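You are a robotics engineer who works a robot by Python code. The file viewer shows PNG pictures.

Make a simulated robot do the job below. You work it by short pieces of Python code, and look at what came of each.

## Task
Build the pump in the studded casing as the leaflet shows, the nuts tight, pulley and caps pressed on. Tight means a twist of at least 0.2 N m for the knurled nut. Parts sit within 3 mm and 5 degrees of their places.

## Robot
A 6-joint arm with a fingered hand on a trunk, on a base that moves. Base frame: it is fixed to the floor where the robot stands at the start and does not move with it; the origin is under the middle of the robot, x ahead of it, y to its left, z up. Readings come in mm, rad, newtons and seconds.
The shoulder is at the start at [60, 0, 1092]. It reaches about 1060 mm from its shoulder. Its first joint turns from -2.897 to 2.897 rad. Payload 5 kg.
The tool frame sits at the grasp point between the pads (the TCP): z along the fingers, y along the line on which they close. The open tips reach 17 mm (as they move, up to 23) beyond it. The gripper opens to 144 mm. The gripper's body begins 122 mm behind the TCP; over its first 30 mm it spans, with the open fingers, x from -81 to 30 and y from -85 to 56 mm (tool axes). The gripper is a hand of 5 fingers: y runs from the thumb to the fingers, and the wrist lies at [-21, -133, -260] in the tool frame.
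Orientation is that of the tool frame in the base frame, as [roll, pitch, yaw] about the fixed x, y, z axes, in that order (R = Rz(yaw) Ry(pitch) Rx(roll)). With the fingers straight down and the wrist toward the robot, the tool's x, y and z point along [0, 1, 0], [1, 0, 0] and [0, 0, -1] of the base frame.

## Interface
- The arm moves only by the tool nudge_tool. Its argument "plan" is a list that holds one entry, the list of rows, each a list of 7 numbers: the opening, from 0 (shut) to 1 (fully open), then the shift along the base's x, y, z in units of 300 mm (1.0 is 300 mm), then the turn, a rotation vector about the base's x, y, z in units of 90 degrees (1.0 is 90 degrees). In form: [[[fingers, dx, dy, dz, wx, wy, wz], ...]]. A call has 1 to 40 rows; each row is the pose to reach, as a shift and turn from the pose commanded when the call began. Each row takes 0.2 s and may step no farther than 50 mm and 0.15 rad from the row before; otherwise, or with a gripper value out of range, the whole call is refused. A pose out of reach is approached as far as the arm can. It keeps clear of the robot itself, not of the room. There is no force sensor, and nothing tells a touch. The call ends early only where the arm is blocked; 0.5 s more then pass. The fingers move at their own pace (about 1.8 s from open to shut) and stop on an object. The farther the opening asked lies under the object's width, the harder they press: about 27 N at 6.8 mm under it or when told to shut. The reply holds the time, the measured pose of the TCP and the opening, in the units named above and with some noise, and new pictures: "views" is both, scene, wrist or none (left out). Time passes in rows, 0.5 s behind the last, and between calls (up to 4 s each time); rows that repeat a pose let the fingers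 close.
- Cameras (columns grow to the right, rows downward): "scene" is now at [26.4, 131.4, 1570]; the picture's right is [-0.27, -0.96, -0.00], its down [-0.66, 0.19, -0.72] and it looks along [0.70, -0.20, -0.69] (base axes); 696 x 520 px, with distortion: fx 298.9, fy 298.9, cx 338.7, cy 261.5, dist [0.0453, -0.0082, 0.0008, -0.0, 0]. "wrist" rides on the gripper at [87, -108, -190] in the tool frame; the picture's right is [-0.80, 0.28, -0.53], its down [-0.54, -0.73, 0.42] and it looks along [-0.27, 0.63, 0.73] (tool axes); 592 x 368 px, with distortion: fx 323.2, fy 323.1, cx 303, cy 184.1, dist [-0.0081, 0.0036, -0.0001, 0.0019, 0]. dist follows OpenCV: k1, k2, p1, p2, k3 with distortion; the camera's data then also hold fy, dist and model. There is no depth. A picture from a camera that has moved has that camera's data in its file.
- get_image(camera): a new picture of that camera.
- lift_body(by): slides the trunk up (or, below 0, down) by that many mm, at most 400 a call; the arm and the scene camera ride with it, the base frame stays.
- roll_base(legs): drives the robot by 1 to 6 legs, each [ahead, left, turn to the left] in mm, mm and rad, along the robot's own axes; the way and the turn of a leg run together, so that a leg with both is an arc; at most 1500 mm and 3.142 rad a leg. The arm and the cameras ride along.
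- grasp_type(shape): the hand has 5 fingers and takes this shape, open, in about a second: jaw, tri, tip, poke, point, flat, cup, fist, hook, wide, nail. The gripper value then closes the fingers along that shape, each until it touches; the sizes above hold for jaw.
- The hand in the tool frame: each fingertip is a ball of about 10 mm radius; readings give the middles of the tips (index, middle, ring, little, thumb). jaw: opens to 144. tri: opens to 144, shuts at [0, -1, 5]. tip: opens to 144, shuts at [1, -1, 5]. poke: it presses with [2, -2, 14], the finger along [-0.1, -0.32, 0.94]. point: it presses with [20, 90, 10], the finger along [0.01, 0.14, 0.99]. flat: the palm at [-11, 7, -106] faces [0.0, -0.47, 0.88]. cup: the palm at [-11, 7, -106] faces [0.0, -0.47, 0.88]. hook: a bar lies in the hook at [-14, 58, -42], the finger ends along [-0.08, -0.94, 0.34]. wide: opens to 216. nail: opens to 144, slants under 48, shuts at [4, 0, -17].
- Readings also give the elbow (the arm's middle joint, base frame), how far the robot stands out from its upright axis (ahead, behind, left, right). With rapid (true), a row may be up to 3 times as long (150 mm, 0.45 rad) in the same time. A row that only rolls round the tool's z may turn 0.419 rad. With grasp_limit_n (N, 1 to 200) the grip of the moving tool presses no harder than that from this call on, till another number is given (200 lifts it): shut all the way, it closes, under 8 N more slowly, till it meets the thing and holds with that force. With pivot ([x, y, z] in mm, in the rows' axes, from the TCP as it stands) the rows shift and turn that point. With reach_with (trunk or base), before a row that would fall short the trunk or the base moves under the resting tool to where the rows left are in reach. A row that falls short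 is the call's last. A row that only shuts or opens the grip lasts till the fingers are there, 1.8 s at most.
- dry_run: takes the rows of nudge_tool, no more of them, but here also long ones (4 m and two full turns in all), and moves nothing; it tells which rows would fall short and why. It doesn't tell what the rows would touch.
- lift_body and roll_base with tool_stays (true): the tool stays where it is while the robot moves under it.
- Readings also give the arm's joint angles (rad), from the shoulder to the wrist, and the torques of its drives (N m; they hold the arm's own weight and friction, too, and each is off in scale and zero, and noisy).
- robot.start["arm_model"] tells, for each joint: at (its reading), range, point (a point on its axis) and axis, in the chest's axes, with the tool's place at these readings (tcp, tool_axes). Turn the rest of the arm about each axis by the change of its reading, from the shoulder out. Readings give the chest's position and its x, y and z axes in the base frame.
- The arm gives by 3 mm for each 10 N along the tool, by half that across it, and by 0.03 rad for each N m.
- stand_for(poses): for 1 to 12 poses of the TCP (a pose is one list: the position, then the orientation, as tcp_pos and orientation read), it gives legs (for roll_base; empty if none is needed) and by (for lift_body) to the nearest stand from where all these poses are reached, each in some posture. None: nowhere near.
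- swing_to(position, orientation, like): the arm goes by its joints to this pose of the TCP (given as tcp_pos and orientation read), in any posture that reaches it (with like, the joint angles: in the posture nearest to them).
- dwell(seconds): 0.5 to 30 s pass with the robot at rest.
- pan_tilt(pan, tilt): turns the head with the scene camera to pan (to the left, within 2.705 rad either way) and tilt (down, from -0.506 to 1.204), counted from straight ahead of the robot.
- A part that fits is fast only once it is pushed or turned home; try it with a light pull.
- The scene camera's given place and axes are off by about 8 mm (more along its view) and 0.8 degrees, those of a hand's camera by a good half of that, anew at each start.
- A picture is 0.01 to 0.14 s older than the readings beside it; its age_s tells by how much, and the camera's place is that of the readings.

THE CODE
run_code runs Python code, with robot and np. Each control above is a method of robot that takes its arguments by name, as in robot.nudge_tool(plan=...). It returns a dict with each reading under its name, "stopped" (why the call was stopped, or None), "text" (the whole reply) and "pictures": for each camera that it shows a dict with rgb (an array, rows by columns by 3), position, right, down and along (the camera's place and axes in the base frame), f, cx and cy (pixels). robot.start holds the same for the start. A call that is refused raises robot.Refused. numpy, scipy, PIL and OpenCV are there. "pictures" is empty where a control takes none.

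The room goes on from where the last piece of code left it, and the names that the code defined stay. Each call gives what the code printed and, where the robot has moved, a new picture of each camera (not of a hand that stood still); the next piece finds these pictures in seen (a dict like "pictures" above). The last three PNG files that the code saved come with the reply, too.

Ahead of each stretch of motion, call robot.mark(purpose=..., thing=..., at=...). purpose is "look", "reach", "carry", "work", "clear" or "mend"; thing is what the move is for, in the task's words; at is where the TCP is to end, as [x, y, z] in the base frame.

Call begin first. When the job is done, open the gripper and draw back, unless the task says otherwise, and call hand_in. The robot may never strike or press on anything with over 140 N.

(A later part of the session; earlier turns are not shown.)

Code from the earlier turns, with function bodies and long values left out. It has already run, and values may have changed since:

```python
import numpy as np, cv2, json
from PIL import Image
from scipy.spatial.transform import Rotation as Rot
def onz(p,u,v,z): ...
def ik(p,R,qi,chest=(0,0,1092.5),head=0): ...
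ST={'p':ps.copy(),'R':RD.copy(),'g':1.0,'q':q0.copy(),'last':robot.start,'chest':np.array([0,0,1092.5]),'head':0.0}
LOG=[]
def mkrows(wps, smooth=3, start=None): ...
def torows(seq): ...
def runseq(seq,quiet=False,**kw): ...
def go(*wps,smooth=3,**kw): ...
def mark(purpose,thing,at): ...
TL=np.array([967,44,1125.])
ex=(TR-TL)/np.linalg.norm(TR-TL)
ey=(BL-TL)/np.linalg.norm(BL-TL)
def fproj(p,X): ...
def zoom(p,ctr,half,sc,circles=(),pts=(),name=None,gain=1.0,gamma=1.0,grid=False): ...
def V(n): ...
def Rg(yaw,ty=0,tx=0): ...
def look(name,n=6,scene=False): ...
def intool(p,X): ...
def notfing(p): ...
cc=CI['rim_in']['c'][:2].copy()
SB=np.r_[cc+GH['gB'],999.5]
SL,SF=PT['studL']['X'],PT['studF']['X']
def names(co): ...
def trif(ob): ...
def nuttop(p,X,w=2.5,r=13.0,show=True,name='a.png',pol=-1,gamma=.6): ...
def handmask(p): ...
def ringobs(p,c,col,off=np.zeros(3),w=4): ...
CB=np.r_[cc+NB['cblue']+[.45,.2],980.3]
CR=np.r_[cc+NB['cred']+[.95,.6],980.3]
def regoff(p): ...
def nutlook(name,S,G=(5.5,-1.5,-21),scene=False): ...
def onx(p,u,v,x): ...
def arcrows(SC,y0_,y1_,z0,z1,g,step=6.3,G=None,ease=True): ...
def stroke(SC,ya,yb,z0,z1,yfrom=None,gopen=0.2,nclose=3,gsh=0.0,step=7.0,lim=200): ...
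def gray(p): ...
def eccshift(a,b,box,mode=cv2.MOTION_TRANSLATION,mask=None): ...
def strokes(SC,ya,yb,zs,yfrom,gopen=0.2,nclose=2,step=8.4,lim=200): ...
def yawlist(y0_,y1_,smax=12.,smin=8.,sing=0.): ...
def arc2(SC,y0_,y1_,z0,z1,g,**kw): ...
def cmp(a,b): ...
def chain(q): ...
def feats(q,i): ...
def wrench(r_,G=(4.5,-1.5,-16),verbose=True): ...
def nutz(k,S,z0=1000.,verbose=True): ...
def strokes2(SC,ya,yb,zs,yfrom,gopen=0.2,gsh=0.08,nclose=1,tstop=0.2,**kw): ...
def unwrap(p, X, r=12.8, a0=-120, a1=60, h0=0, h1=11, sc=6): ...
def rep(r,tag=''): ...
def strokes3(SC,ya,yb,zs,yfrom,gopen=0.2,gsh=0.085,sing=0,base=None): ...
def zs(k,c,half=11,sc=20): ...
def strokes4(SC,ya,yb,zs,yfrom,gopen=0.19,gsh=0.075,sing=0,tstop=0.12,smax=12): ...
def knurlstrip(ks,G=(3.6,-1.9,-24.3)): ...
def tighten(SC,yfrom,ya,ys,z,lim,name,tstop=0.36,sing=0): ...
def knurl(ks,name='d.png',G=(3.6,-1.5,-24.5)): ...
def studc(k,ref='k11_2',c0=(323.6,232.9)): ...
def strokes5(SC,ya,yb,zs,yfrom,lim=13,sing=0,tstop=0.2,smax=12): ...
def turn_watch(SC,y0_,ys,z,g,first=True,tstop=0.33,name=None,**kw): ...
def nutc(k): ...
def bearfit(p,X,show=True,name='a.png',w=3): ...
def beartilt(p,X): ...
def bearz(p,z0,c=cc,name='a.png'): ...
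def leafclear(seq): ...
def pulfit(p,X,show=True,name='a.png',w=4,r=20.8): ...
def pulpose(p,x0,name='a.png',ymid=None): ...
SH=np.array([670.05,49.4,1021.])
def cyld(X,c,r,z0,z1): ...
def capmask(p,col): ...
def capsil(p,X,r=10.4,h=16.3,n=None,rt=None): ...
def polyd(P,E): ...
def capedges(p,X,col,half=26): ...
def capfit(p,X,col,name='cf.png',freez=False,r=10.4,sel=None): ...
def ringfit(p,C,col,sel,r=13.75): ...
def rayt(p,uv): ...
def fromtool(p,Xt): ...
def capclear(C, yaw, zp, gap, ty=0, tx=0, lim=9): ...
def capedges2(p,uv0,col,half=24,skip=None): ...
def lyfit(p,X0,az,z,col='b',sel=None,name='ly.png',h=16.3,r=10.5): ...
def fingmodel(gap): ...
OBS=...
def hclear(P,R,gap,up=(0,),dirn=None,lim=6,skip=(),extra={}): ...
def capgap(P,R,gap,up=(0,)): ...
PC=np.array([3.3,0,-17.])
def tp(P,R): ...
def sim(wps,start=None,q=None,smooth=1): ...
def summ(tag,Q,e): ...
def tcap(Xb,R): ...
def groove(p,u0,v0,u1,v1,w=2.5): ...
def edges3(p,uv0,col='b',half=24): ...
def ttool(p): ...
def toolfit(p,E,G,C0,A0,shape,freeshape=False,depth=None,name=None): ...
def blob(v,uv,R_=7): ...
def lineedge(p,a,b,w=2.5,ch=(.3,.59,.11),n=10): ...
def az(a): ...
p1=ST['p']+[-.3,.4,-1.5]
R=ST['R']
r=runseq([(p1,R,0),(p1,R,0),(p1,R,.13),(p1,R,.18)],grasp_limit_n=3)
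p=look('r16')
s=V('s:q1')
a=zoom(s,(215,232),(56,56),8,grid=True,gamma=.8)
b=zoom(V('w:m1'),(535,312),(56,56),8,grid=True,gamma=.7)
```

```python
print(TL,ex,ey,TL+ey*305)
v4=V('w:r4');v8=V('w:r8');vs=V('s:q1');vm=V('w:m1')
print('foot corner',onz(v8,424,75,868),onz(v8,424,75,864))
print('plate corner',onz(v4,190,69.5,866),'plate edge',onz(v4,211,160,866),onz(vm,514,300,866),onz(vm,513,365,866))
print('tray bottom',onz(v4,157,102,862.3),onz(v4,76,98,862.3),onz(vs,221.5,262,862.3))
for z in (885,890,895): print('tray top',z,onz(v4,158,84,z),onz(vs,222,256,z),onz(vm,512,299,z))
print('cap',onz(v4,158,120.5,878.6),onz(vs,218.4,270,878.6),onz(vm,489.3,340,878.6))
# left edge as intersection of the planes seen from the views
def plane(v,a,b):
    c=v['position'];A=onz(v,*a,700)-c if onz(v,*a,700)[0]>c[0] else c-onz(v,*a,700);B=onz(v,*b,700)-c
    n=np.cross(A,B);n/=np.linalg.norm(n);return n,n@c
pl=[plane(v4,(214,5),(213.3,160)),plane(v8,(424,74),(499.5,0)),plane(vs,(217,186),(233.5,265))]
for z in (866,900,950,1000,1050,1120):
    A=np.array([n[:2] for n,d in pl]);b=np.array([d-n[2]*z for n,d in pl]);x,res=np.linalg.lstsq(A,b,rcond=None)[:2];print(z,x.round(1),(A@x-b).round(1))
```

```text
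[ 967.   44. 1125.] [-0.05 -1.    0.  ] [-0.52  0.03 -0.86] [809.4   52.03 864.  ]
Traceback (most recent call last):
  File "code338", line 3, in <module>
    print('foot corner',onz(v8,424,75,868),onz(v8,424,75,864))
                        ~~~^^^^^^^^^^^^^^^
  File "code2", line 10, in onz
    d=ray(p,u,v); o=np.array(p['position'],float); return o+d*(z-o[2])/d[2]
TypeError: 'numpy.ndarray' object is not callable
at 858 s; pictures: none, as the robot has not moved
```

```python
def ray(p,u,v):
    c=np.array(p['position'],float);r_,d_,a_=[np.array(p[k],float) for k in ('right','down','along')]
    x=np.array([(u-p['cx'])/p['f'],(v-p['cy'])/p['f']])
    for i in range(12):
        uv=fproj(p,c+300*(a_+x[0]*r_+x[1]*d_));x=x+(np.array([u,v])-uv)/p['f']
    d=a_+x[0]*r_+x[1]*d_;return d/np.linalg.norm(d)
print(onz(V('w:q14'),271,263,990.7),'should be [635.36 37.47]')
print('foot corner',onz(v8,424,75,868),onz(v8,424,75,864))
print('plate corner',onz(v4,190,69.5,866),'plate edge',onz(v4,211,160,866),onz(vm,514,300,866),onz(vm,513,365,866))
print('tray bottom',onz(v4,157,102,862.3),onz(v4,76,98,862.3),onz(vs,221.5,262,862.3))
for z in (885,890,895): print('tray top',z,onz(v4,158,84,z),onz(vs,222,256,z),onz(vm,512,299,z))
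print('cap',onz(v4,158,120.5,878.6),onz(vs,218.4,270,878.6),onz(vm,489.3,340,878.6))
def plane_(v,a,b):
    n=np.cross(ray(v,*a),ray(v,*b));n/=np.linalg.norm(n);return n,n@v['position']
pl=[plane_(v4,(214,5),(213.3,160)),plane_(v8,(424,74),(499.5,0)),plane_(vs,(217,186),(233.5,265))]
for z in (866,900,950,1000,1050,1120):
    A_=np.array([n[:2] for n,d in pl]);b_=np.array([d-n[2]*z for n,d in pl]);x=np.linalg.lstsq(A_,b_,rcond=None)[0];print(z,x.round(1),(A_@x-b_).round(1))
```

```text
[635.36  37.47 990.7 ] should be [635.36 37.47]
foot corner [800.92  36.1  868.  ] [805.78  41.77 864.  ]
plate corner [990.09  29.03 866.  ] plate edge [815.02  38.35 866.  ] [968.33  33.37 866.  ] [886.31  37.05 866.  ]
tray bottom [926.01  86.94 862.3 ] [936.66 181.75 862.3 ] [928.43  86.63 862.3 ]
tray top 885 [936.94  83.5  885.  ] [931.58  79.22 885.  ] [941.93  68.41 885.  ]
tray top 890 [931.41  84.28 890.  ] [925.6   77.99 890.  ] [935.32  76.6  890.  ]
tray top 895 [925.89  85.07 895.  ] [919.62  76.76 895.  ] [928.72  84.79 895.  ]
cap [876.86  93.15 878.6 ] [874.15  92.15 878.6 ] [878.17  94.6  878.6 ]
866 [801.5  38.7] [ 0.1 -0.1 -0.1]
900 [820.2  37.8] [-0.1  0.   0.1]
950 [847.7  36.3] [-0.3  0.2  0.4]
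1000 [875.2  34.9] [-0.5  0.3  0.7]
1050 [902.7  33.4] [-0.7  0.4  1. ]
1120 [941.2  31.4] [-1.   0.6  1.4]
at 858 s; pictures: none, as the robot has not moved
```

```python
RCAP=np.array([877.3,93.5,878.6])
def handsph(gap):
    F=fingmodel(gap);out=[np.vstack(F)]
    K=np.array([(4,66,-88,14),(-17,62,-88,14),(-39,58,-95,14),(-64,52,-102,14)],float);Wr=np.array([(5,-70,-180,26),(-12,-72,-180,26),(-30,-72,-180,26),(-47,-70,-180,26)],float)
    for k,w in zip(K,Wr): out.append(np.linspace(k,w,9))
    out.append(np.array([(-60,0,-130,22),(-58,-40,-158,24),(-62,25,-112,20),(-21,-100,-216,42),(-21,-133,-260,58),(90,-117,-190,30),(55,-110,-205,22)],float))
    return np.vstack(out)
L0=np.array([801.5,38.7,866.]);Lu=np.array([941.2,31.4,1120.])-L0;Ll=np.linalg.norm(Lu)+8;Lu/=np.linalg.norm(Lu);Lw=np.array([-.05,-1,0.]);Lw-=Lu*(Lw@Lu);Lw/=np.linalg.norm(Lw)
def leafd(X):
    Y=X-L0;a=np.clip(Y@Lw,0,430);b=np.clip(Y@Lu,0,Ll);return np.linalg.norm(Y-a[:,None]*Lw-b[:,None]*Lu,axis=1)-3
def boxd(X,c,ux,hs):
    uy=np.array([-ux[1],ux[0],0]);Y=X-c;q=np.abs(np.c_[Y@ux,Y@uy,Y[:,2]])-hs;return np.linalg.norm(np.maximum(q,0),axis=1)+np.minimum(q.max(1),0)
tux=az(-6.3);tc=np.array([925,85,879.])+tux*55+az(83.7)*76
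def envclear(p_,R_,gap):
    S=handsph(gap);X=S[:,:3]@R_.T+p_
    return np.array([(leafd(X)-S[:,3]).min(),(boxd(X,tc,tux,np.array([55,76,17]))-S[:,3]).min(),(X[:,2]-S[:,3]-862.3)[20:].min()]).round(1)
Pk=np.r_[RCAP[:2],873.5]
for ty in (0,-8,-15,-25):
    print('ty',ty)
    for yaw in (-140,-120,-100,-60,-20,0,20,40,60,80,100):
        R_=Rg(yaw,ty);print('  ',yaw,envclear(tp(Pk,R_),R_,30)[:2],end='')
    print()
print('place')
for ty in (0,-8,-15,-25):
    for yaw in (25,30,35,40):
        print(ty,yaw,hclear([*CR[:2],999],Rg(yaw,ty),22,up=(0,5,10,20,30),dirn=(0,0,1),lim=7,skip=('nr',)))
```

```text
ty 0
   -140 [-2.4 -4.6]   -120 [-16.8  11.7]   -100 [-15.3  29. ]   -60 [-13.8  26.4]   -20 [-16.2  -2.6]   0 [-18.2 -14.4]   20 [-20.  -11.5]   40 [-24.2  -4.5]   60 [-22.1   2. ]   80 [-26.2   2.9]   100 [-50.8  11.2]
ty -8
   -140 [-8.3 -7.1]   -120 [-9.  8.]   -100 [-7.6 22.1]   -60 [-16.6  25.7]   -20 [-7.9 -4.6]   0 [-12.5 -14.2]   20 [ -5.2 -11.1]   40 [-14.5  -2.8]   60 [-20.5   7.5]   80 [-24.   10.1]   100 [-26.   18.8]
ty -15
   -140 [-14.2  -9.3]   -120 [-12.9   4.7]   -100 [-10.3  15.9]   -60 [-11.6  25. ]   -20 [ 0.8 -6.5]   0 [  1.8 -13.9]   20 [  6.2 -11.4]   40 [ 2.2 -1.2]   60 [-10.7  12.4]   80 [-13.1  16.3]   100 [-26.2  25.3]
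ty -25
   -140 [-14.  -12.6]   -120 [-7.6 -0.6]   -100 [-10.2   7.1]   -60 [-1.3 23.6]   -20 [ 16.5 -10.2]   0 [ 24.1 -14.8]   20 [ 24.8 -11.6]   40 [10.2  1.3]   60 [-8.9 18.8]   80 [-2.4 25.1]   100 [-15.   34.4]
place
0 25 {'TF': 5.0, 'IB': 1.4}
0 30 {'Ipul': 6.2, 'IB': 2.9}
0 35 {'Ipul': 4.4, 'IB': 5.0}
0 40 {'Ipul': 2.4, 'Iboss': 5.7}
-8 25 {'TF': 3.9, 'IB': 1.8}
-8 30 {'Ipul': 6.3, 'IB': 3.6}
-8 35 {'Ipul': 4.3, 'IB': 5.8}
-8 40 {'Ipul': 2.0, 'Iboss': 5.8}
-15 25 {'TF': 2.8, 'IB': 2.1}
-15 30 {'TF': 6.3, 'Ipul': 6.3, 'IB': 4.1}
-15 35 {'Ipul': 4.0, 'IB': 6.5}
-15 40 {'Ipul': 1.5, 'Iboss': 5.8}
-25 25 {'TF': 1.1, 'IB': 2.5}
-25 30 {'TF': 4.6, 'Ipul': 5.8, 'IB': 4.8}
-25 35 {'Ipul': 3.2}
-25 40 {'Ipul': 0.5, 'Iboss': 5.5}
at 858 s; pictures: none, as the robot has not moved
```

```python
for ty in (-25,-32,-40,-47):
  for tx in (0,-5):
    print('ty',ty,'tx',tx,end=': ')
    for yaw in (-60,-50,-40,-30,30,40,45,50,55,60):
        R_=Rg(yaw,ty,tx);print(yaw,envclear(tp(Pk,R_),R_,30)[:2],end=' ')
    print()
def hclear2(P,R,gap,**k):
    res=hclear(P,R,gap,**k);S=handsph(gap)[len(np.vstack(fingmodel(gap))):];X=S[:,:3]@R.T+tp(P,R)
    res['body']=round(float(min((cyld(X,*o_)-S[:,3]).min() for o_ in OBS.values())),1);return res
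for ty in (-25,-32,-40,-47):
  for tx in (0,-5):
    print(ty,tx,[(yaw,hclear2([*CR[:2],999],Rg(yaw,ty,tx),22,up=(0,5,10,20,30),dirn=(0,0,1),lim=7,skip=('nr',))) for yaw in (27,31,35)])
```

```text
ty -25 tx 0: -60 [-1.3 23.6] -50 [ 5.6 16.1] -40 [8.2 7.9] -30 [11.9 -0.4] 30 [19.3 -7.2] 40 [10.2  1.3] 45 [5.5 6.3] 50 [ 0.7 11.5] 55 [-4.1 16.3] 60 [-8.9 18.8] 
ty -25 tx -5: -60 [-3.9 23.4] -50 [ 2.7 15.6] -40 [10.2  7.5] -30 [13. -1.] 30 [18.4 -2. ] 40 [8.5 5. ] 45 [3.4 9.3] 50 [-1.9 14.1] 55 [-7.2 18.9] 60 [-11.7  21.1] 
ty -32 tx 0: -60 [ 8.6 22.6] -50 [16.8 14.7] -40 [21.1  6.5] -30 [25.2 -2.7] 30 [21.2 -6.3] 40 [12.5  3.2] 45 [8.  8.4] 50 [ 3.3 13.8] 55 [-1.5 19.4] 60 [-6.3 22.4] 
ty -32 tx -5: -60 [ 7.2 22.2] -50 [13.8 14.2] -40 [19.9  5.9] -30 [24.1 -2.7] 30 [20.6 -1.8] 40 [11.3  6. ] 45 [ 6.3 10.8] 50 [ 1.2 15.9] 55 [-4.  21.1] 60 [-9.3 24.7] 
ty -40 tx 0: -60 [21.  18.5] -50 [25.  13.3] -40 [29.7  3. ] -30 [34.4 -6.9] 30 [22.7 -4.6] 40 [14.7  5.4] 45 [10.3 10.8] 50 [ 5.7 16.4] 55 [ 1.  22.1] 60 [-3.9 26.5] 
ty -40 tx -5: -60 [20.7 18. ] -50 [25.  12.7] -40 [28.3  4.3] -30 [32.2 -5.1] 30 [22.6 -1.9] 40 [13.8  7.3] 45 [ 9.  12.5] 50 [ 4.  17.8] 55 [-1.1 23.3] 60 [-6.4 28.4] 
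ty -47 tx 0: -60 [28.7 10.6] -50 [33.   8.8] -40 [37.6 -1.4] -30 [42.3 -9.9] 30 [23.7 -3.1] 40 [16.2  7.2] 45 [12.  12.7] 50 [ 7.5 18.4] 55 [ 2.8 24.2] 60 [-2.1 28.3] 
ty -47 tx -5: -60 [30.3  9.4] -50 [33.1 10.6] -40 [36.5  1.1] -30 [40.1 -7.4] 30 [24.  -1.5] 40 [15.6  8.5] 45 [11.  13.9] 50 [ 6.2 19.5] 55 [ 1.1 25.2] 60 [-4.2 28.3] 
-25 0 [(27, {'TF': 2.5, 'IB': 3.4, 'body': 35.6}), (31, {'TF': 5.4, 'Ipul': 5.3, 'IB': 5.3, 'body': 34.0}), (35, {'Ipul': 3.2, 'body': 32.5})]
-25 -5 [(27, {'TF': 0.7, 'IB': 5.6, 'body': 37.2}), (31, {'TF': 3.8, 'Ipul': 5.2, 'body': 36.0}), (35, {'TF': 7.0, 'Ipul': 3.1, 'body': 34.9})]
-32 0 [(27, {'TF': 1.3, 'Ipul': 6.9, 'IB': 3.7, 'body': 31.6}), (31, {'TF': 4.2, 'Ipul': 4.8, 'IB': 5.7, 'body': 30.2}), (35, {'Ipul': 2.6, 'body': 28.8})]
-32 -5 [(27, {'TF': -1.0, 'Ipul': 6.7, 'IB': 5.8, 'body': 33.4}), (31, {'TF': 2.1, 'Ipul': 4.6, 'body': 32.1}), (35, {'TF': 5.3, 'Ipul': 2.4, 'body': 31.1})]
-40 0 [(27, {'TF': -0.2, 'Ipul': 6.3, 'IB': 4.0, 'Mpul': 6.0, 'body': 25.9}), (31, {'TF': 2.4, 'Ipul': 4.1, 'IB': 6.2, 'Mpul': 5.2, 'body': 25.3}), (35, {'TF': 5.2, 'Ipul': 1.8, 'Iboss': 6.9, 'Mpul': 4.3, 'body': 24.6})]
-40 -5 [(27, {'TF': -2.9, 'Ipul': 6.1, 'IB': 5.9, 'body': 28.3}), (31, {'TF': -0.1, 'Ipul': 3.9, 'Mpul': 6.5, 'body': 27.6}), (35, {'TF': 2.9, 'Ipul': 1.6, 'Mpul': 5.8, 'body': 26.5})]
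-47 0 [(27, {'TF': -1.8, 'Ipul': 5.9, 'IB': 4.3, 'Mpul': 2.5, 'body': 21.1}), (31, {'TF': 0.7, 'Ipul': 3.6, 'IB': 6.5, 'Mpul': 1.8, 'body': 20.4}), (35, {'TF': 3.2, 'Ipul': 1.2, 'Iboss': 6.5, 'Mpul': 1.1, 'body': 19.9})]
-47 -5 [(27, {'TF': -4.8, 'Ipul': 5.6, 'IB': 5.9, 'Mpul': 3.6, 'body': 23.0}), (31, {'TF': -2.2, 'Ipul': 3.3, 'Mpul': 3.2, 'PF': 6.7, 'body': 22.5}), (35, {'TF': 0.7, 'Ipul': 0.9, 'Mpul': 2.7, 'PF': 6.2, 'body': 22.3})]
at 858 s; pictures: none, as the robot has not moved
```

```python
v1=V('w:r1');vn=V('w:n1')
print('post',[onz(v1,184,178,z).round(0) for z in (900,930,950,970)],[onz(V('w:r4'),178,187,z).round(0) for z in (900,930,950,970)],[onz(V('w:r2'),190,166,z).round(0) for z in (900,930,950,970)])
PUMP=[(cc,80,880,981),(SL,15,945,1001),(SF,15,945,1001),(SB,15,945,1001),(SH,21,980,1023),(CB,11,980,997),((745,112,0),16,870,960)]
def handsph(gap):
    F=fingmodel(gap);out=[np.vstack(F)]
    K=np.array([(4,66,-88,14),(-17,62,-88,14),(-39,58,-95,14),(-64,52,-102,14)],float);Wr=np.array([(5,-70,-180,26),(-12,-72,-180,26),(-30,-72,-180,26),(-47,-70,-180,26)],float)
    for k,w in zip(K,Wr): out.append(np.linspace(k,w,9))
    out.append(np.array([(-60,0,-130,22),(-58,-40,-158,24),(-62,25,-112,20),(-21,-100,-216,42),(-21,-133,-260,58),(90,-117,-196,25),(55,-112,-207,14)],float))
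    return np.vstack(out)
def envclear(p_,R_,gap,who=False):
    S=handsph(gap);X=S[:,:3]@R_.T+p_
    D=[leafd(X)-S[:,3],boxd(X,tc,tux,np.array([55,76,17]))-S[:,3],np.min([cyld(X,*o_) for o_ in PUMP],0)-S[:,3]]
    if who: print([S[d.argmin()].round(0).tolist() for d in D])
    return np.array([d.min() for d in D]).round(0)
for ty in (-15,-20,-25,-30,-36):
  for tx in (0,-5):
    print('ty',ty,'tx',tx,end=': ')
    for yaw in (20,30,35,40,45,50):
        R_=Rg(yaw,ty,tx);print(yaw,envclear(tp(Pk,R_),R_,27),end=' ')
    print()
R_=Rg(40,-25);envclear(tp(Pk,R_),R_,27,True)
```

```text
post [array([765.,  89., 900.]), array([746.,  94., 930.]), array([733.,  97., 950.]), array([720., 101., 970.])] [array([760.,  91., 900.]), array([742.,  95., 930.]), array([730.,  98., 950.]), array([718., 101., 970.])] [array([767.,  88., 900.]), array([746.,  94., 930.]), array([732.,  98., 950.]), array([718., 102., 970.])]
ty -15 tx 0: 20 [  6. -10.  39.] 30 [ 9. -7. 15.] 35 [ 6. -4.  7.] 40 [ 2. -0.  4.] 45 [-1.  4.  6.] 50 [-4.  9.  4.] 
ty -15 tx -5: 20 [ 0. -6. 26.] 30 [ 2. -2. -2.] 35 [ 3.  1. -9.] 40 [ 3.  4. -9.] 45 [-1.  8. -2.] 50 [-6. 12. -9.] 
ty -20 tx 0: 20 [ 15. -11.  41.] 30 [17. -7. 12.] 35 [14. -3. -2.] 40 [  9.   1. -10.] 45 [  4.   5. -11.] 50 [-1. 10. -5.] 
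ty -20 tx -5: 20 [10. -6. 28.] 30 [10. -2. -1.] 35 [ 10.   1. -16.] 40 [  7.   5. -25.] 45 [  2.   9. -18.] 50 [-4. 13. -6.] 
ty -25 tx 0: 20 [ 25. -11.  39.] 30 [20. -6. 15.] 35 [16. -2. -2.] 40 [ 11.   2. -17.] 45 [  6.   7. -27.] 50 [  1.  12. -19.] 
ty -25 tx -5: 20 [21. -6. 30.] 30 [19. -1.  6.] 35 [ 14.   2. -11.] 40 [  9.   6. -28.] 45 [  4.  10. -30.] 50 [ -1.  15. -18.] 
ty -30 tx 0: 20 [ 30. -11.  36.] 30 [22. -6. 21.] 35 [17. -1.  3.] 40 [ 13.   3. -14.] 45 [  8.   9. -31.] 50 [  3.  14. -29.] 
ty -30 tx -5: 20 [30. -7. 26.] 30 [21. -1. 14.] 35 [16.  2. -4.] 40 [ 11.   6. -22.] 45 [  6.  11. -39.] 50 [  1.  16. -31.] 
ty -36 tx 0: 20 [ 30. -11.  34.] 30 [23. -4. 24.] 35 [19.  0. 10.] 40 [15.  5. -8.] 45 [ 10.  10. -26.] 50 [  6.  16. -37.] 
ty -36 tx -5: 20 [31. -7. 18.] 30 [23. -1. 13.] 35 [18.  3.  4.] 40 [ 13.   7. -13.] 45 [  9.  12. -29.] 50 [  4.  17. -42.] 
[[3.0, -59.0, -50.0, 14.0], [4.0, 64.0, -45.0, 11.0], [90.0, -117.0, -196.0, 25.0]]
at 858 s; pictures: none, as the robot has not moved
```

```python
PUMP[-1]=((733,98,0),16,870,955)
best=[]
for ty in (-20,-25,-30,-35,-40,-45):
  for tx in (-4,0,4):
    for yaw in list(range(-70,-25,4))+list(range(24,48,2)):
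        R_=Rg(yaw,ty,tx);e=envclear(tp(Pk+[0,0,1],R_)-R_[:,1]*1.0,R_,28);best.append((min(e[0]-3,e[1]+1,e[2]-3),yaw,ty,tx,e.tolist()))
best.sort(reverse=True)
for sel in (lambda b:b[1]>0,lambda b:b[1]<0 and b[2]>=-30,lambda b:b[1]<0 and b[2]>=-25):
    print([b for b in best if sel(b)][:6])
def ori(R): return Rot.from_matrix(R).as_euler('xyz').tolist()
R_a=Rg(-46,-30);R_b=Rg(32,-30)
print(robot.stand_for(poses=[[*tp(Pk,R_a).tolist(),*ori(R_a)],[*(tp(Pk,R_a)-R_a[:,2]*80).tolist(),*ori(R_a)],[*tp([*CR[:2],999],R_b).tolist(),*ori(R_b)]])['text'])
for ch in ([82,-208.6,1092],[100,-60,1092],[110,0,1092],[110,60,1092],[110,120,1092]):
    q=np.array([-.5,.8,0,1.2,-.9,1.4,1.2]);qa,e=ik(tp(Pk,R_a),R_a,q,np.array(ch,float),ST['head'])
    for i in range(3): qa,e=ik(tp(Pk,R_a),R_a,qa,np.array(ch,float),ST['head'])
    out=[]
    q=qa.copy();Q=[q]
    for p_,R_,g_ in mkrows([(tp(Pk,R_a)-R_a[:,2]*80,R_a,0),(np.array([780,100,1060.]),Rg(-10,-30),0),(tp([*CR[:2],1060],R_b),R_b,0),(tp([*CR[:2],999],R_b),R_b,0)],1,start=(tp(Pk,R_a),R_a,0)):
        q,e2=ik(p_,R_,q,np.array(ch,float),ST['head']);Q.append(q)
    print(ch,'pick',qa.round(2),round(e,1));summ('   path',np.array(Q),e2)
```

```text
[(np.float64(6.0), 38, -45, 4, [18.0, 5.0, 11.0]), (np.float64(4.0), 38, -40, 4, [17.0, 4.0, 7.0]), (np.float64(4.0), 36, -40, 0, [18.0, 3.0, 11.0]), (np.float64(4.0), 36, -45, 4, [19.0, 3.0, 15.0]), (np.float64(3.0), 36, -40, 4, [18.0, 2.0, 15.0]), (np.float64(3.0), 36, -40, -4, [17.0, 4.0, 6.0])]
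[(np.float64(12.0), -46, -30, 0, [15.0, 11.0, 89.0]), (np.float64(10.0), -46, -30, 4, [13.0, 11.0, 89.0]), (np.float64(10.0), -46, -30, -4, [13.0, 11.0, 88.0]), (np.float64(10.0), -50, -30, 0, [13.0, 14.0, 92.0]), (np.float64(9.0), -42, -30, 4, [15.0, 8.0, 86.0]), (np.float64(9.0), -42, -30, 0, [17.0, 8.0, 85.0])]
[(np.float64(6.0), -38, -25, 0, [9.0, 6.0, 81.0]), (np.float64(6.0), -38, -25, -4, [11.0, 5.0, 81.0]), (np.float64(6.0), -42, -25, -4, [9.0, 9.0, 84.0]), (np.float64(5.0), -38, -25, 4, [8.0, 6.0, 82.0]), (np.float64(5.0), -42, -25, 0, [8.0, 9.0, 85.0]), (np.float64(4.0), -34, -25, 4, [10.0, 3.0, 79.0])]
legs: [[150.0, 525.0, 0.0]]
by: 0.0
[82, -208.6, 1092] pick [-0.59  1.45  0.    0.21 -1.44  2.04  0.49] 62.5
   path n 15 err 0.0 qend [-0.56  0.12  0.    2.1  -1.27  0.53  0.62] min|q6| 0.53 maxdq 0.44 q5 -1.52 -1.06 q7 0.1 0.62
[100, -60, 1092] pick [-0.43  1.38  0.    0.34 -1.45  2.01  0.42] 0.0
   path n 15 err 0.0 qend [-0.23 -0.08  0.    2.32 -1.12  0.25  0.41] min|q6| 0.25 maxdq 0.58 q5 -1.51 -0.7 q7 -0.1 0.52
[110, 0, 1092] pick [-0.36  1.13  0.    0.8  -1.33  1.73  0.66] 0.0
   path n 15 err 0.0 qend [-0.06 -0.13  0.    2.38 -0.67  0.13 -0.1 ] min|q6| 0.13 maxdq 0.6 q5 -1.52 -0.33 q7 -0.54 0.66
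[110, 60, 1092] pick [-0.28  1.05  0.    0.95 -1.31  1.6   0.72] 0.0
   path n 15 err 0.0 qend [ 0.11 -0.13  0.    2.37  0.57  0.13 -1.46] min|q6| 0.13 maxdq 0.75 q5 -1.39 0.57 q7 -1.46 0.72
[110, 120, 1092] pick [-0.2   1.    0.    1.05 -1.3   1.49  0.74] 0.0
   path n 15 err 0.0 qend [ 0.28 -0.09  0.    2.34  1.    0.24 -2.06] min|q6| 0.24 maxdq 0.71 q5 -1.34 1.0 q7 -2.06 0.74
at 858 s; pictures: scene, wrist
```

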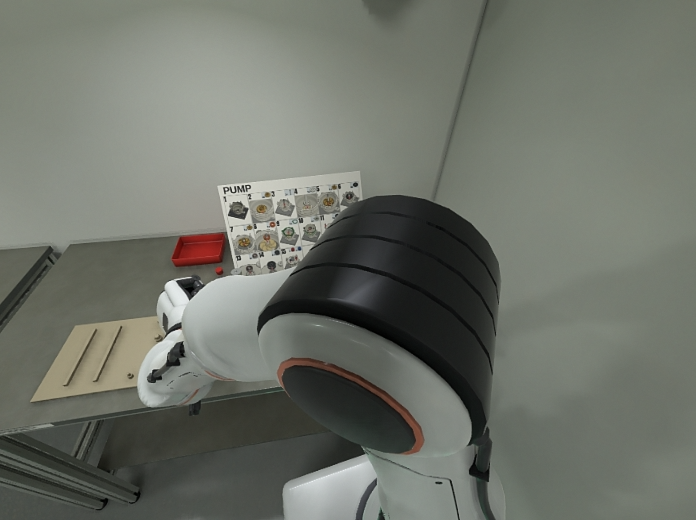

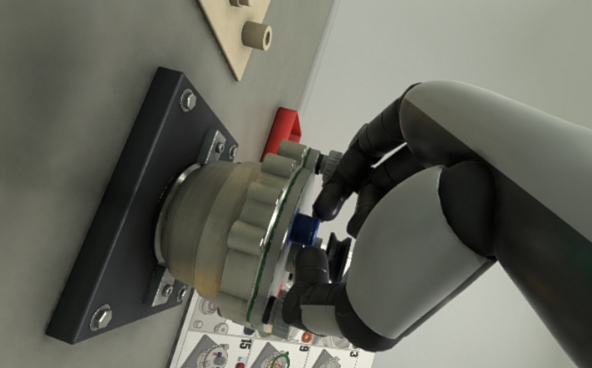

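```python
for ch in ([82,-40,1092],[82,-20,1092],[82,0,1092],[82,30,1092],[60,20,1092],[60,50,1092]):
    q=np.array([-.5,.8,0,1.2,-.9,1.4,1.2])
    for i in range(4): q,e=ik(tp(Pk,R_a),R_a,q,np.array(ch,float),ST['head'])
    qa=q.copy();Q=[q];Es=[]
    for p_,R_,g_ in mkrows([(tp(Pk,R_a)-R_a[:,2]*45+[-15,0,0],R_a,0),(np.array([800,130,1010.]),Rg(-30,-30),0),(np.array([700,40,1060.]),Rg(15,-30,8),0),(tp([*CR[:2],1060],R_b),R_b,0),(tp([*CR[:2],999],R_b),R_b,0)],1,start=(tp(Pk,R_a),R_a,0)):
        q,e2=ik(p_,R_,q,np.array(ch,float),ST['head']);Q.append(q);Es.append(e2)
    print(ch,'pick',qa.round(2),round(e,1),'min q4',np.array(Q)[:,3].min().round(2));summ('   path',np.array(Q),max(Es))
vs=V('s:q1')
print('table edge',[onz(vs,u,v,862).round(0) for u,v in ((30,428),(150,409),(280,390),(420,369))])
print('legs',[onz(vs,u,v,0).round(0) for u,v in ((135,495),(102,505))])
print(LOG[-1]['stands out'],LOG[-1]['robot x, y, heading'],LOG[-1]['chest position'],ST['chest'],ST['head'])
```

```text
[82, -40, 1092] pick [-0.4   1.45  0.    0.21 -1.46  2.03  0.34] 4.9 min q4 0.03
   path n 15 err 269.0 qend [-0.17  1.22  0.    0.03 -0.87  2.1  -1.26] min|q6| 2.03 maxdq 0.23 q5 -1.68 -0.87 q7 -1.34 0.34
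[82, -20, 1092] pick [-0.37  1.41  0.    0.29 -1.44  1.98  0.38] 0.0 min q4 0.03
   path n 15 err 271.0 qend [-0.11  1.22  0.    0.03 -0.83  2.1  -1.31] min|q6| 1.98 maxdq 0.23 q5 -1.67 -0.83 q7 -1.38 0.38
[82, 0, 1092] pick [-0.35  1.3   0.    0.49 -1.38  1.86  0.49] 0.0 min q4 0.03
   path n 15 err 272.1 qend [-0.06  1.22  0.    0.03 -0.79  2.1  -1.36] min|q6| 1.86 maxdq 0.28 q5 -1.66 -0.79 q7 -1.43 0.49
[82, 30, 1092] pick [-0.31  1.22  0.    0.63 -1.35  1.76  0.56] 0.0 min q4 0.53
   path n 15 err 0.0 qend [ 0.02 -0.05  0.    2.3  -0.06  0.1  -0.75] min|q6| 0.1 maxdq 0.48 q5 -1.39 -0.06 q7 -0.82 0.57
[60, 20, 1092] pick [-0.31  1.45  0.    0.21 -1.43  1.94  0.33] 4.7 min q4 0.03
   path n 15 err 257.4 qend [-0.    1.22  0.    0.03 -0.72  2.04 -1.38] min|q6| 1.94 maxdq 0.22 q5 -1.61 -0.72 q7 -1.44 0.33
[60, 50, 1092] pick [-0.28  1.37  0.    0.36 -1.39  1.85  0.4 ] 0.0 min q4 0.03
   path n 15 err 256.7 qend [ 0.07  1.22  0.    0.03 -0.66  2.04 -1.45] min|q6| 1.85 maxdq 0.22 q5 -1.59 -0.66 q7 -1.51 0.4
table edge [array([519., 463., 862.]), array([487., 236., 862.]), array([447., -42., 862.]), array([ 403., -378.,  862.])]
legs [array([595., 634.,   0.]), array([599., 752.,  -0.])]
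[588.0, 319.0, 382.0, 319.0] [80.8, -208.5, -0.002] [81.2, -209.6, 1090.3] [  81.2 -209.6 1090.3] 0.005729577932209639
at 858 s; pictures: none, as the robot has not moved
```

```python
def handsph(gap):
    F=fingmodel(gap);out=[np.vstack(F)]
    K=np.array([(4,66,-88,14),(-17,62,-88,14),(-39,58,-95,14),(-64,52,-102,14)],float);Wr=np.array([(5,-70,-180,26),(-12,-72,-180,26),(-30,-72,-180,26),(-47,-70,-180,26)],float)
    for k,w in zip(K,Wr): out.append(np.linspace(k,w,9))
    out.append(np.array([(-60,0,-130,22),(-58,-40,-158,24),(-62,25,-112,20),(-21,-100,-216,42),(-21,-133,-260,52),(91,-120,-195,22),(55,-112,-207,14)],float))
    return np.vstack(out)
for yaw,ty,tx in ((36,-35,0),(37,-35,0),(38,-35,0),(37,-38,1),(38,-38,2)):
    R_=Rg(yaw,ty,tx);print(yaw,ty,tx,envclear(tp(Pk+[0,0,1],R_)-R_[:,1],R_,28,True))
RR=Rg(36.5,-36,0);tR=tp(Pk+[0,0,1],RR)-RR[:,1]
p0=ST['p'].copy()
wps=[(p0+[-2,1,16],None,.2,8),(p0+[-4,3,52],None,.2,20),(np.array([720,95,1060.]),Rg(42,-44),.2,35,.1),(np.array([835,125,985.]),RR,.2,42),(tR-RR[:,2]*60,RR,.2,35),(tR-RR[:,2]*32,RR,.2,14)]
s,Q,e=sim(wps,smooth=3);summ('red',Q,e)
for p_,R_,g_ in s: print(p_.round(),envclear(p_,R_,28),end='; ')
print();print(robot.dry_run(plan=[torows(s)])['text'][:200])
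s2,Q2,e=sim([(tR,RR,.2,10)],s[-1],Q[-1]);summ('down',Q2,e)
for p_,R_,g_ in s2: print(p_.round(),envclear(p_,R_,28),end='; ')
```

```text
[[3.0, -55.0, -39.0, 14.0], [4.0, 65.0, -45.0, 11.0], [91.0, -120.0, -195.0, 22.0]]
36 -35 0 [17.  1.  6.]
[[3.0, -57.0, -43.0, 14.0], [4.0, 65.0, -45.0, 11.0], [91.0, -120.0, -195.0, 22.0]]
37 -35 0 [16.  2.  2.]
[[3.0, -57.0, -43.0, 14.0], [4.0, 65.0, -45.0, 11.0], [91.0, -120.0, -195.0, 22.0]]
38 -35 0 [15.  3. -1.]
[[3.0, -55.0, -39.0, 14.0], [4.0, 65.0, -45.0, 11.0], [91.0, -120.0, -195.0, 22.0]]
37 -38 1 [17.  3.  7.]
[[3.0, -55.0, -39.0, 14.0], [4.0, 65.0, -45.0, 11.0], [91.0, -120.0, -195.0, 22.0]]
38 -38 2 [16.  4.  4.]
red n 20 err 0.0 qend [-0.55  0.79  0.    1.38 -1.32  0.54  0.52] min|q6| 0.54 maxdq 0.17 q5 -2.22 -1.19 q7 0.33 0.99
[646.  61. 993.] [192. 286.  -1.]; [645.  61. 996.] [194. 288.   1.]; [ 645.   61. 1002.] [198. 290.   5.]; [ 644.   62. 1011.] [203. 295.  12.]; [ 643.   63. 1025.] [210. 301.  19.]; [ 649.   66. 1038.] [212. 302.  24.]; [ 661.   71. 1047.] [207. 295.  27.]; [ 681.   79. 1052.] [194. 280.  28.]; [ 700.   87. 1056.] [182. 267.  33.]; [ 723.   95. 1052.] [165. 247.  33.]; [ 749.  102. 1041.] [145. 220.  30.]; [ 778.  110. 1022.] [123. 187.  39.]; [ 806.  118. 1004.] [108. 154.  34.]; [829. 121. 983.] [ 89. 124.  34.]; [844. 120. 960.] [75. 96. 33.]; [854. 116. 936.] [61. 73. 28.]; [862. 110. 916.] [48. 53. 24.]; [868. 104. 900.] [37. 38. 28.]; [871. 100. 892.] [32. 30. 23.]; [873.  98. 889.] [29. 26. 21.]; 
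every row is in reach
fingertips at the last pose, as now bent (base frame): [[881.0, 121.0, 900.0], [848.0, 122.0, 954.0], [852.0, 109.0, 977.0], [856.0, 103.0, 993.0], [845.0, 94.0, 901.0]]
down n 4 err 0.0 qend [-0.53  0.84  0.    1.37 -1.38  0.5   0.59] min|q6| 0.5 maxdq 0.02 q5 -1.38 -1.32 q7 0.52 0.59
[876.  94. 882.] [25. 19. 17.]; [878.  90. 876.] [22. 13. 13.]; [881.  87. 869.] [19.  7.  9.]; [884.  83. 863.] [17.  2.  5.];
at 858 s; pictures: scene, wrist
```

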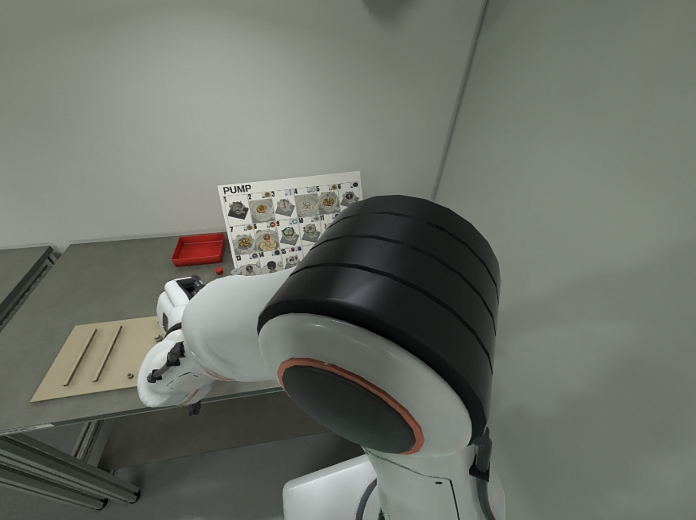

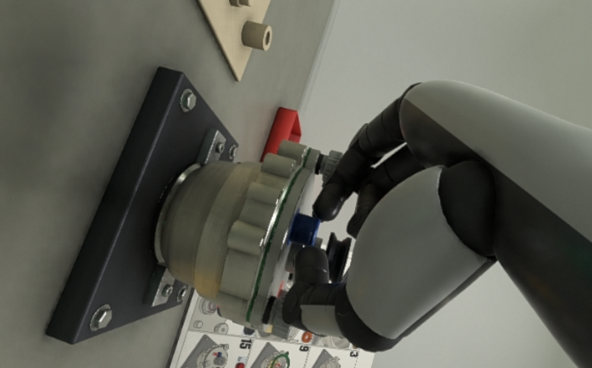

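```python
mark('reach','red cap',tR)
r=runseq(s,grasp_limit_n=200);rep(r)
p=look('u1',scene=True)
zoom(p,(320,215),80,6,gamma=.6,grid=True,name='u1.png',circles=[(RCAP,10.3),(RCAP-[0,0,16.3],10.3)])
s_=V('s:u1');Image.fromarray(s_['rgb'][210:350,140:300]).resize((1120,980),Image.BICUBIC).save('u1s.png')
```

```text
t 862.8 stop None tcp [873.2  98.4 887.3] err [ 0.36  0.55 -1.27] rerr [-0.14 -0.26  0.04] gap 29.7 q [-0.56  0.79  0.    1.39 -1.35  0.54  0.55] tq [  0.29 -30.79   0.21 -13.69  -1.25  -0.53   0.06]
 F [-1.  -6.8 -4.3] Tz 0.14 corr 0.13 tq7 0.06 gap 29.7 dx 0.7 [[3.5, 24.5, -16.0], [2.8, -24.5, -18.1]]
u1 given-cmd [0.31 0.37 0.97] meas-cmd [ 0.36  0.55 -1.27] tips [[3.5, 24.5, -16.0], [2.8, -24.5, -18.1]]
at 863 s; pictures: scene, wrist, u1.png, u1s.png
```

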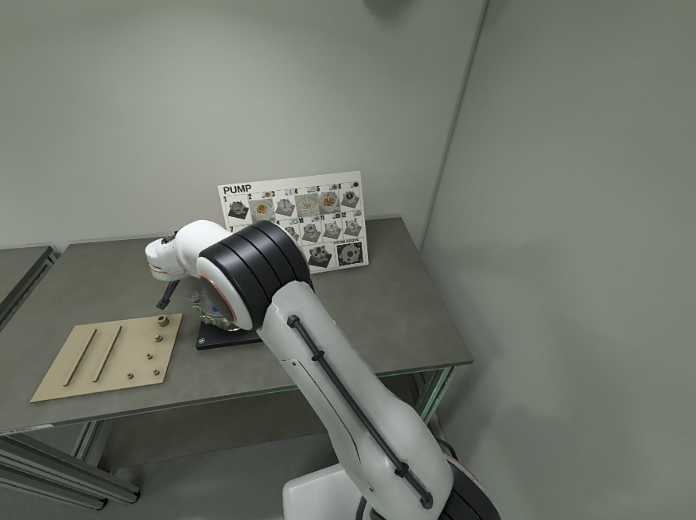

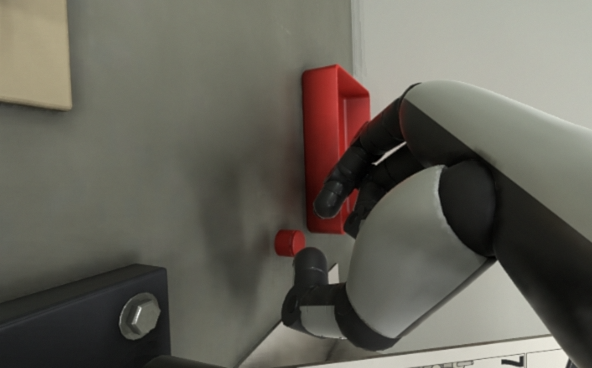

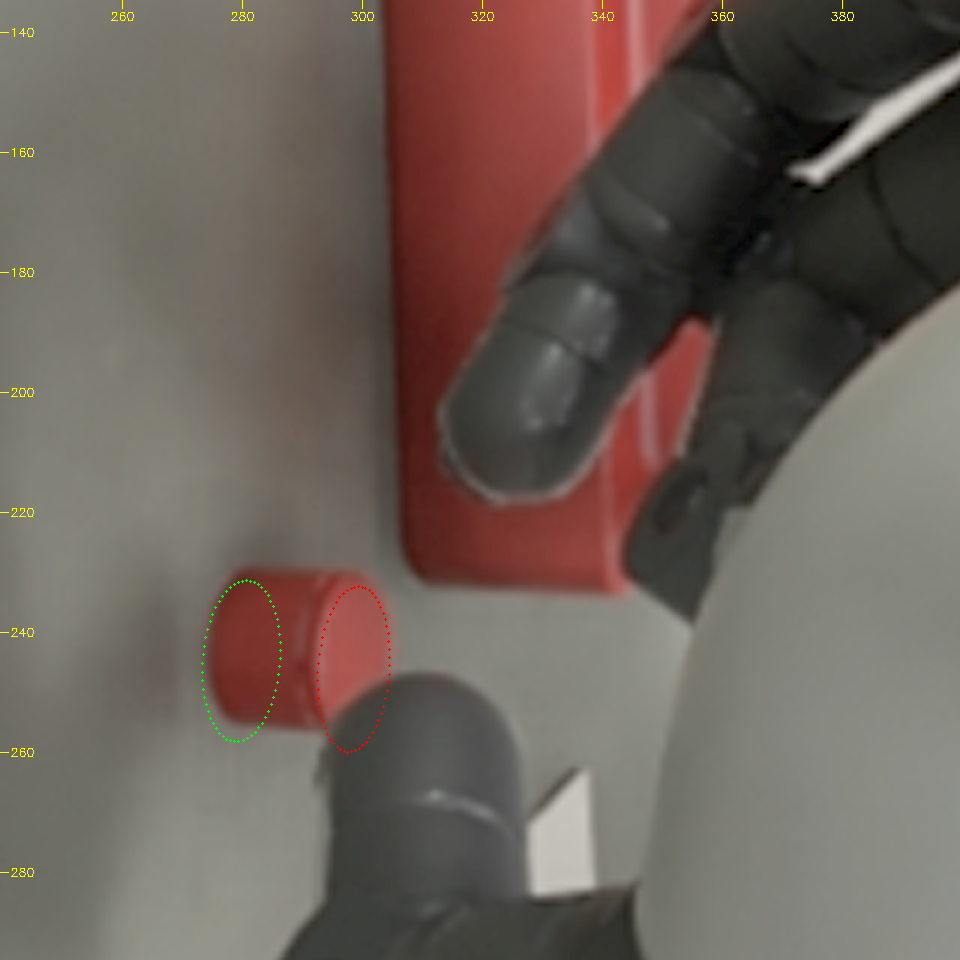

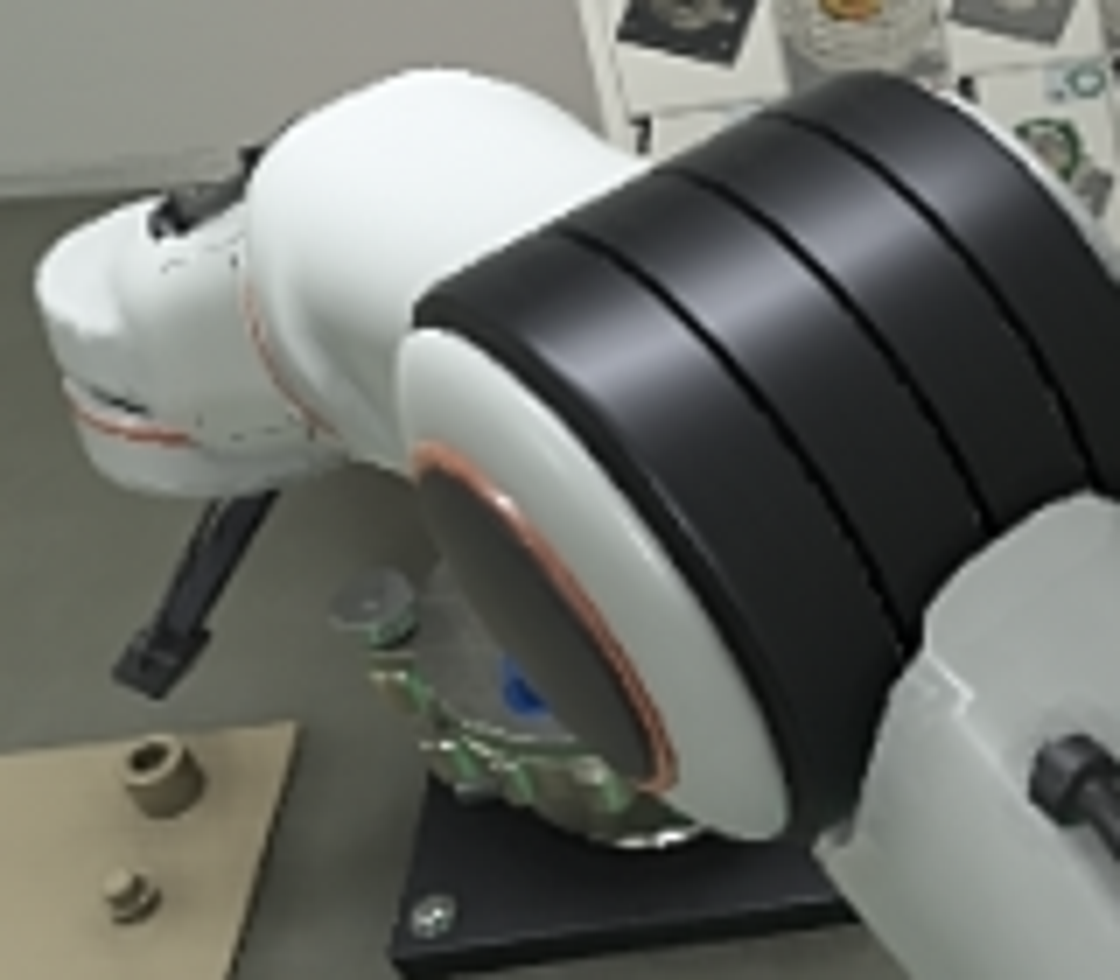

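```python
Xr=capfit(p,RCAP,'r',name='u1b.png',sel=lambda E:notfing(p)(E)&(E[:,0]<303))
Xr4=capfit(V('w:r4'),RCAP,'r',name=None);Xr2=capfit(V('w:r2'),RCAP,'r',name=None)
print('tray bottom edge',[onz(p,u,v,862.3).round(1) for u,v in ((306.5,220),(304.3,150),(302,80))])
print('tray top edge',[onz(p,u,v,895).round(1) for u,v in ((342,230),(338,140),(336,70))])
print('cam',p['position'],'elbow',r['elbow'],'pinch',fromtool(p,PC))
```

```text
cap [878.82  95.21 878.6 ] r 10.18 tool [ 1.03  2.79 11.26] 47 0.1
cap [878.34  92.7  878.6 ] r 10.34 tool [170.93 150.19 181.7 ] 72 0.12
cap [879.19  92.81 878.6 ] r 10.35 tool [170.35 151.38 144.75] 72 0.11
tray bottom edge [array([929. ,  98.5, 862.3]), array([938.4, 162.2, 862.3]), array([947.3, 225.3, 862.3])]
tray top edge [array([931.6,  89.6, 895. ]), array([939.4, 168.8, 895. ]), array([948.2, 228.8, 895. ])]
cam [668.74 177.27 987.74] elbow [380.7, -65.0, 1313.6] pinch [865.51 108.4  900.06]
at 863 s; pictures: u1b.png
```

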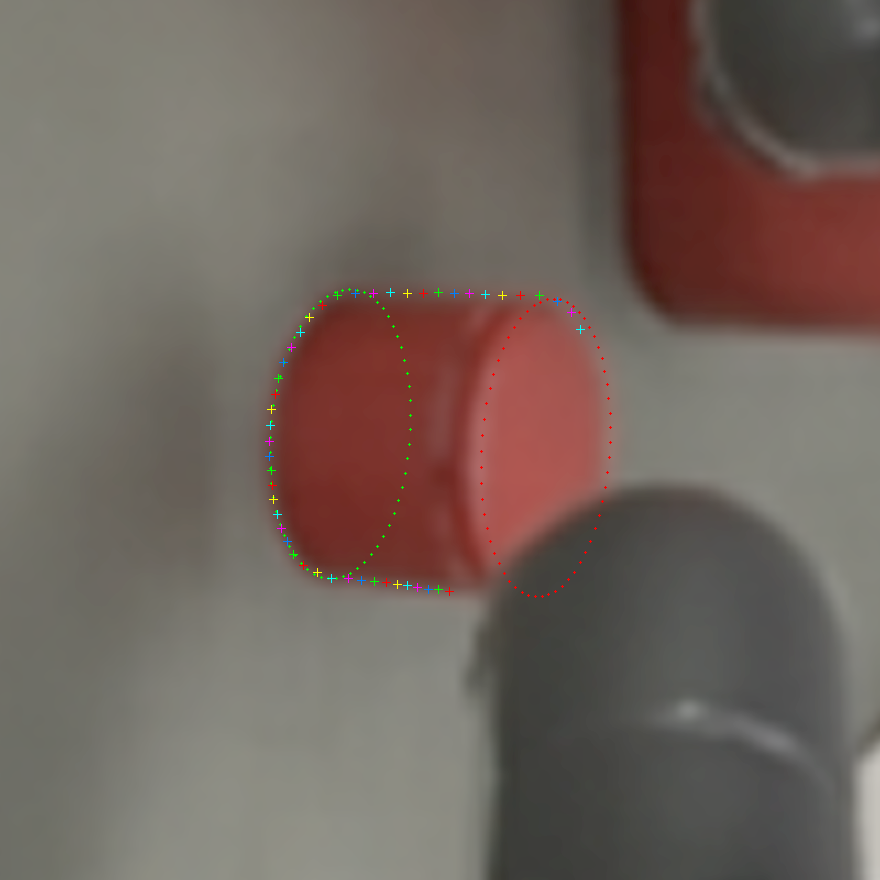

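```python
tg=ST['p']+np.array([878.4,95.0,873.3])-fromtool(p,[3.3,-.5,-17]);print(tg)
r=go((tg-RR[:,2]*9,None,None,12),(tg,None,None,4.6),smooth=1);rep(r)
p=look('u2')
Xr=capfit(p,Xr,'r',name='u2b.png',sel=lambda E:notfing(p)(E)&(E[:,0]<320))
print(intool(p,Xr-[0,0,5.3]),fromtool(p,PC))
zoom(p,(330,200),70,7,gamma=.6,grid=True,name='u2.png');
```

```text
[886.13  84.75 861.81]
t 864.6 stop None tcp [885.8  84.7 862.1] err [-0.33 -0.05  0.29] rerr [-0.14 -0.26  0.04] gap 29.7 q [-0.53  0.84  0.    1.37 -1.4   0.5   0.61] tq [  0.16 -31.69   0.33 -13.48  -1.16  -0.37   0.06]
 F [-1.2 -7.5 -5.2] Tz 0.15 corr 0.13 tq7 0.06 gap 29.7 dx 0.7 [[3.5, 24.5, -16.0], [2.8, -24.5, -18.1]]
u2 given-cmd [-2.22  0.68  0.63] meas-cmd [-0.33 -0.05  0.29] tips [[3.5, 24.5, -16.0], [2.8, -24.5, -18.1]]
cap [877.5   94.72 878.6 ] r 10.28 tool [  0.39  -0.4  -20.68] 27 0.13
[  3.51  -0.42 -16.4 ] [877.72  95.12 873.91]
at 865 s; pictures: scene, wrist, u2b.png, u2.png
```

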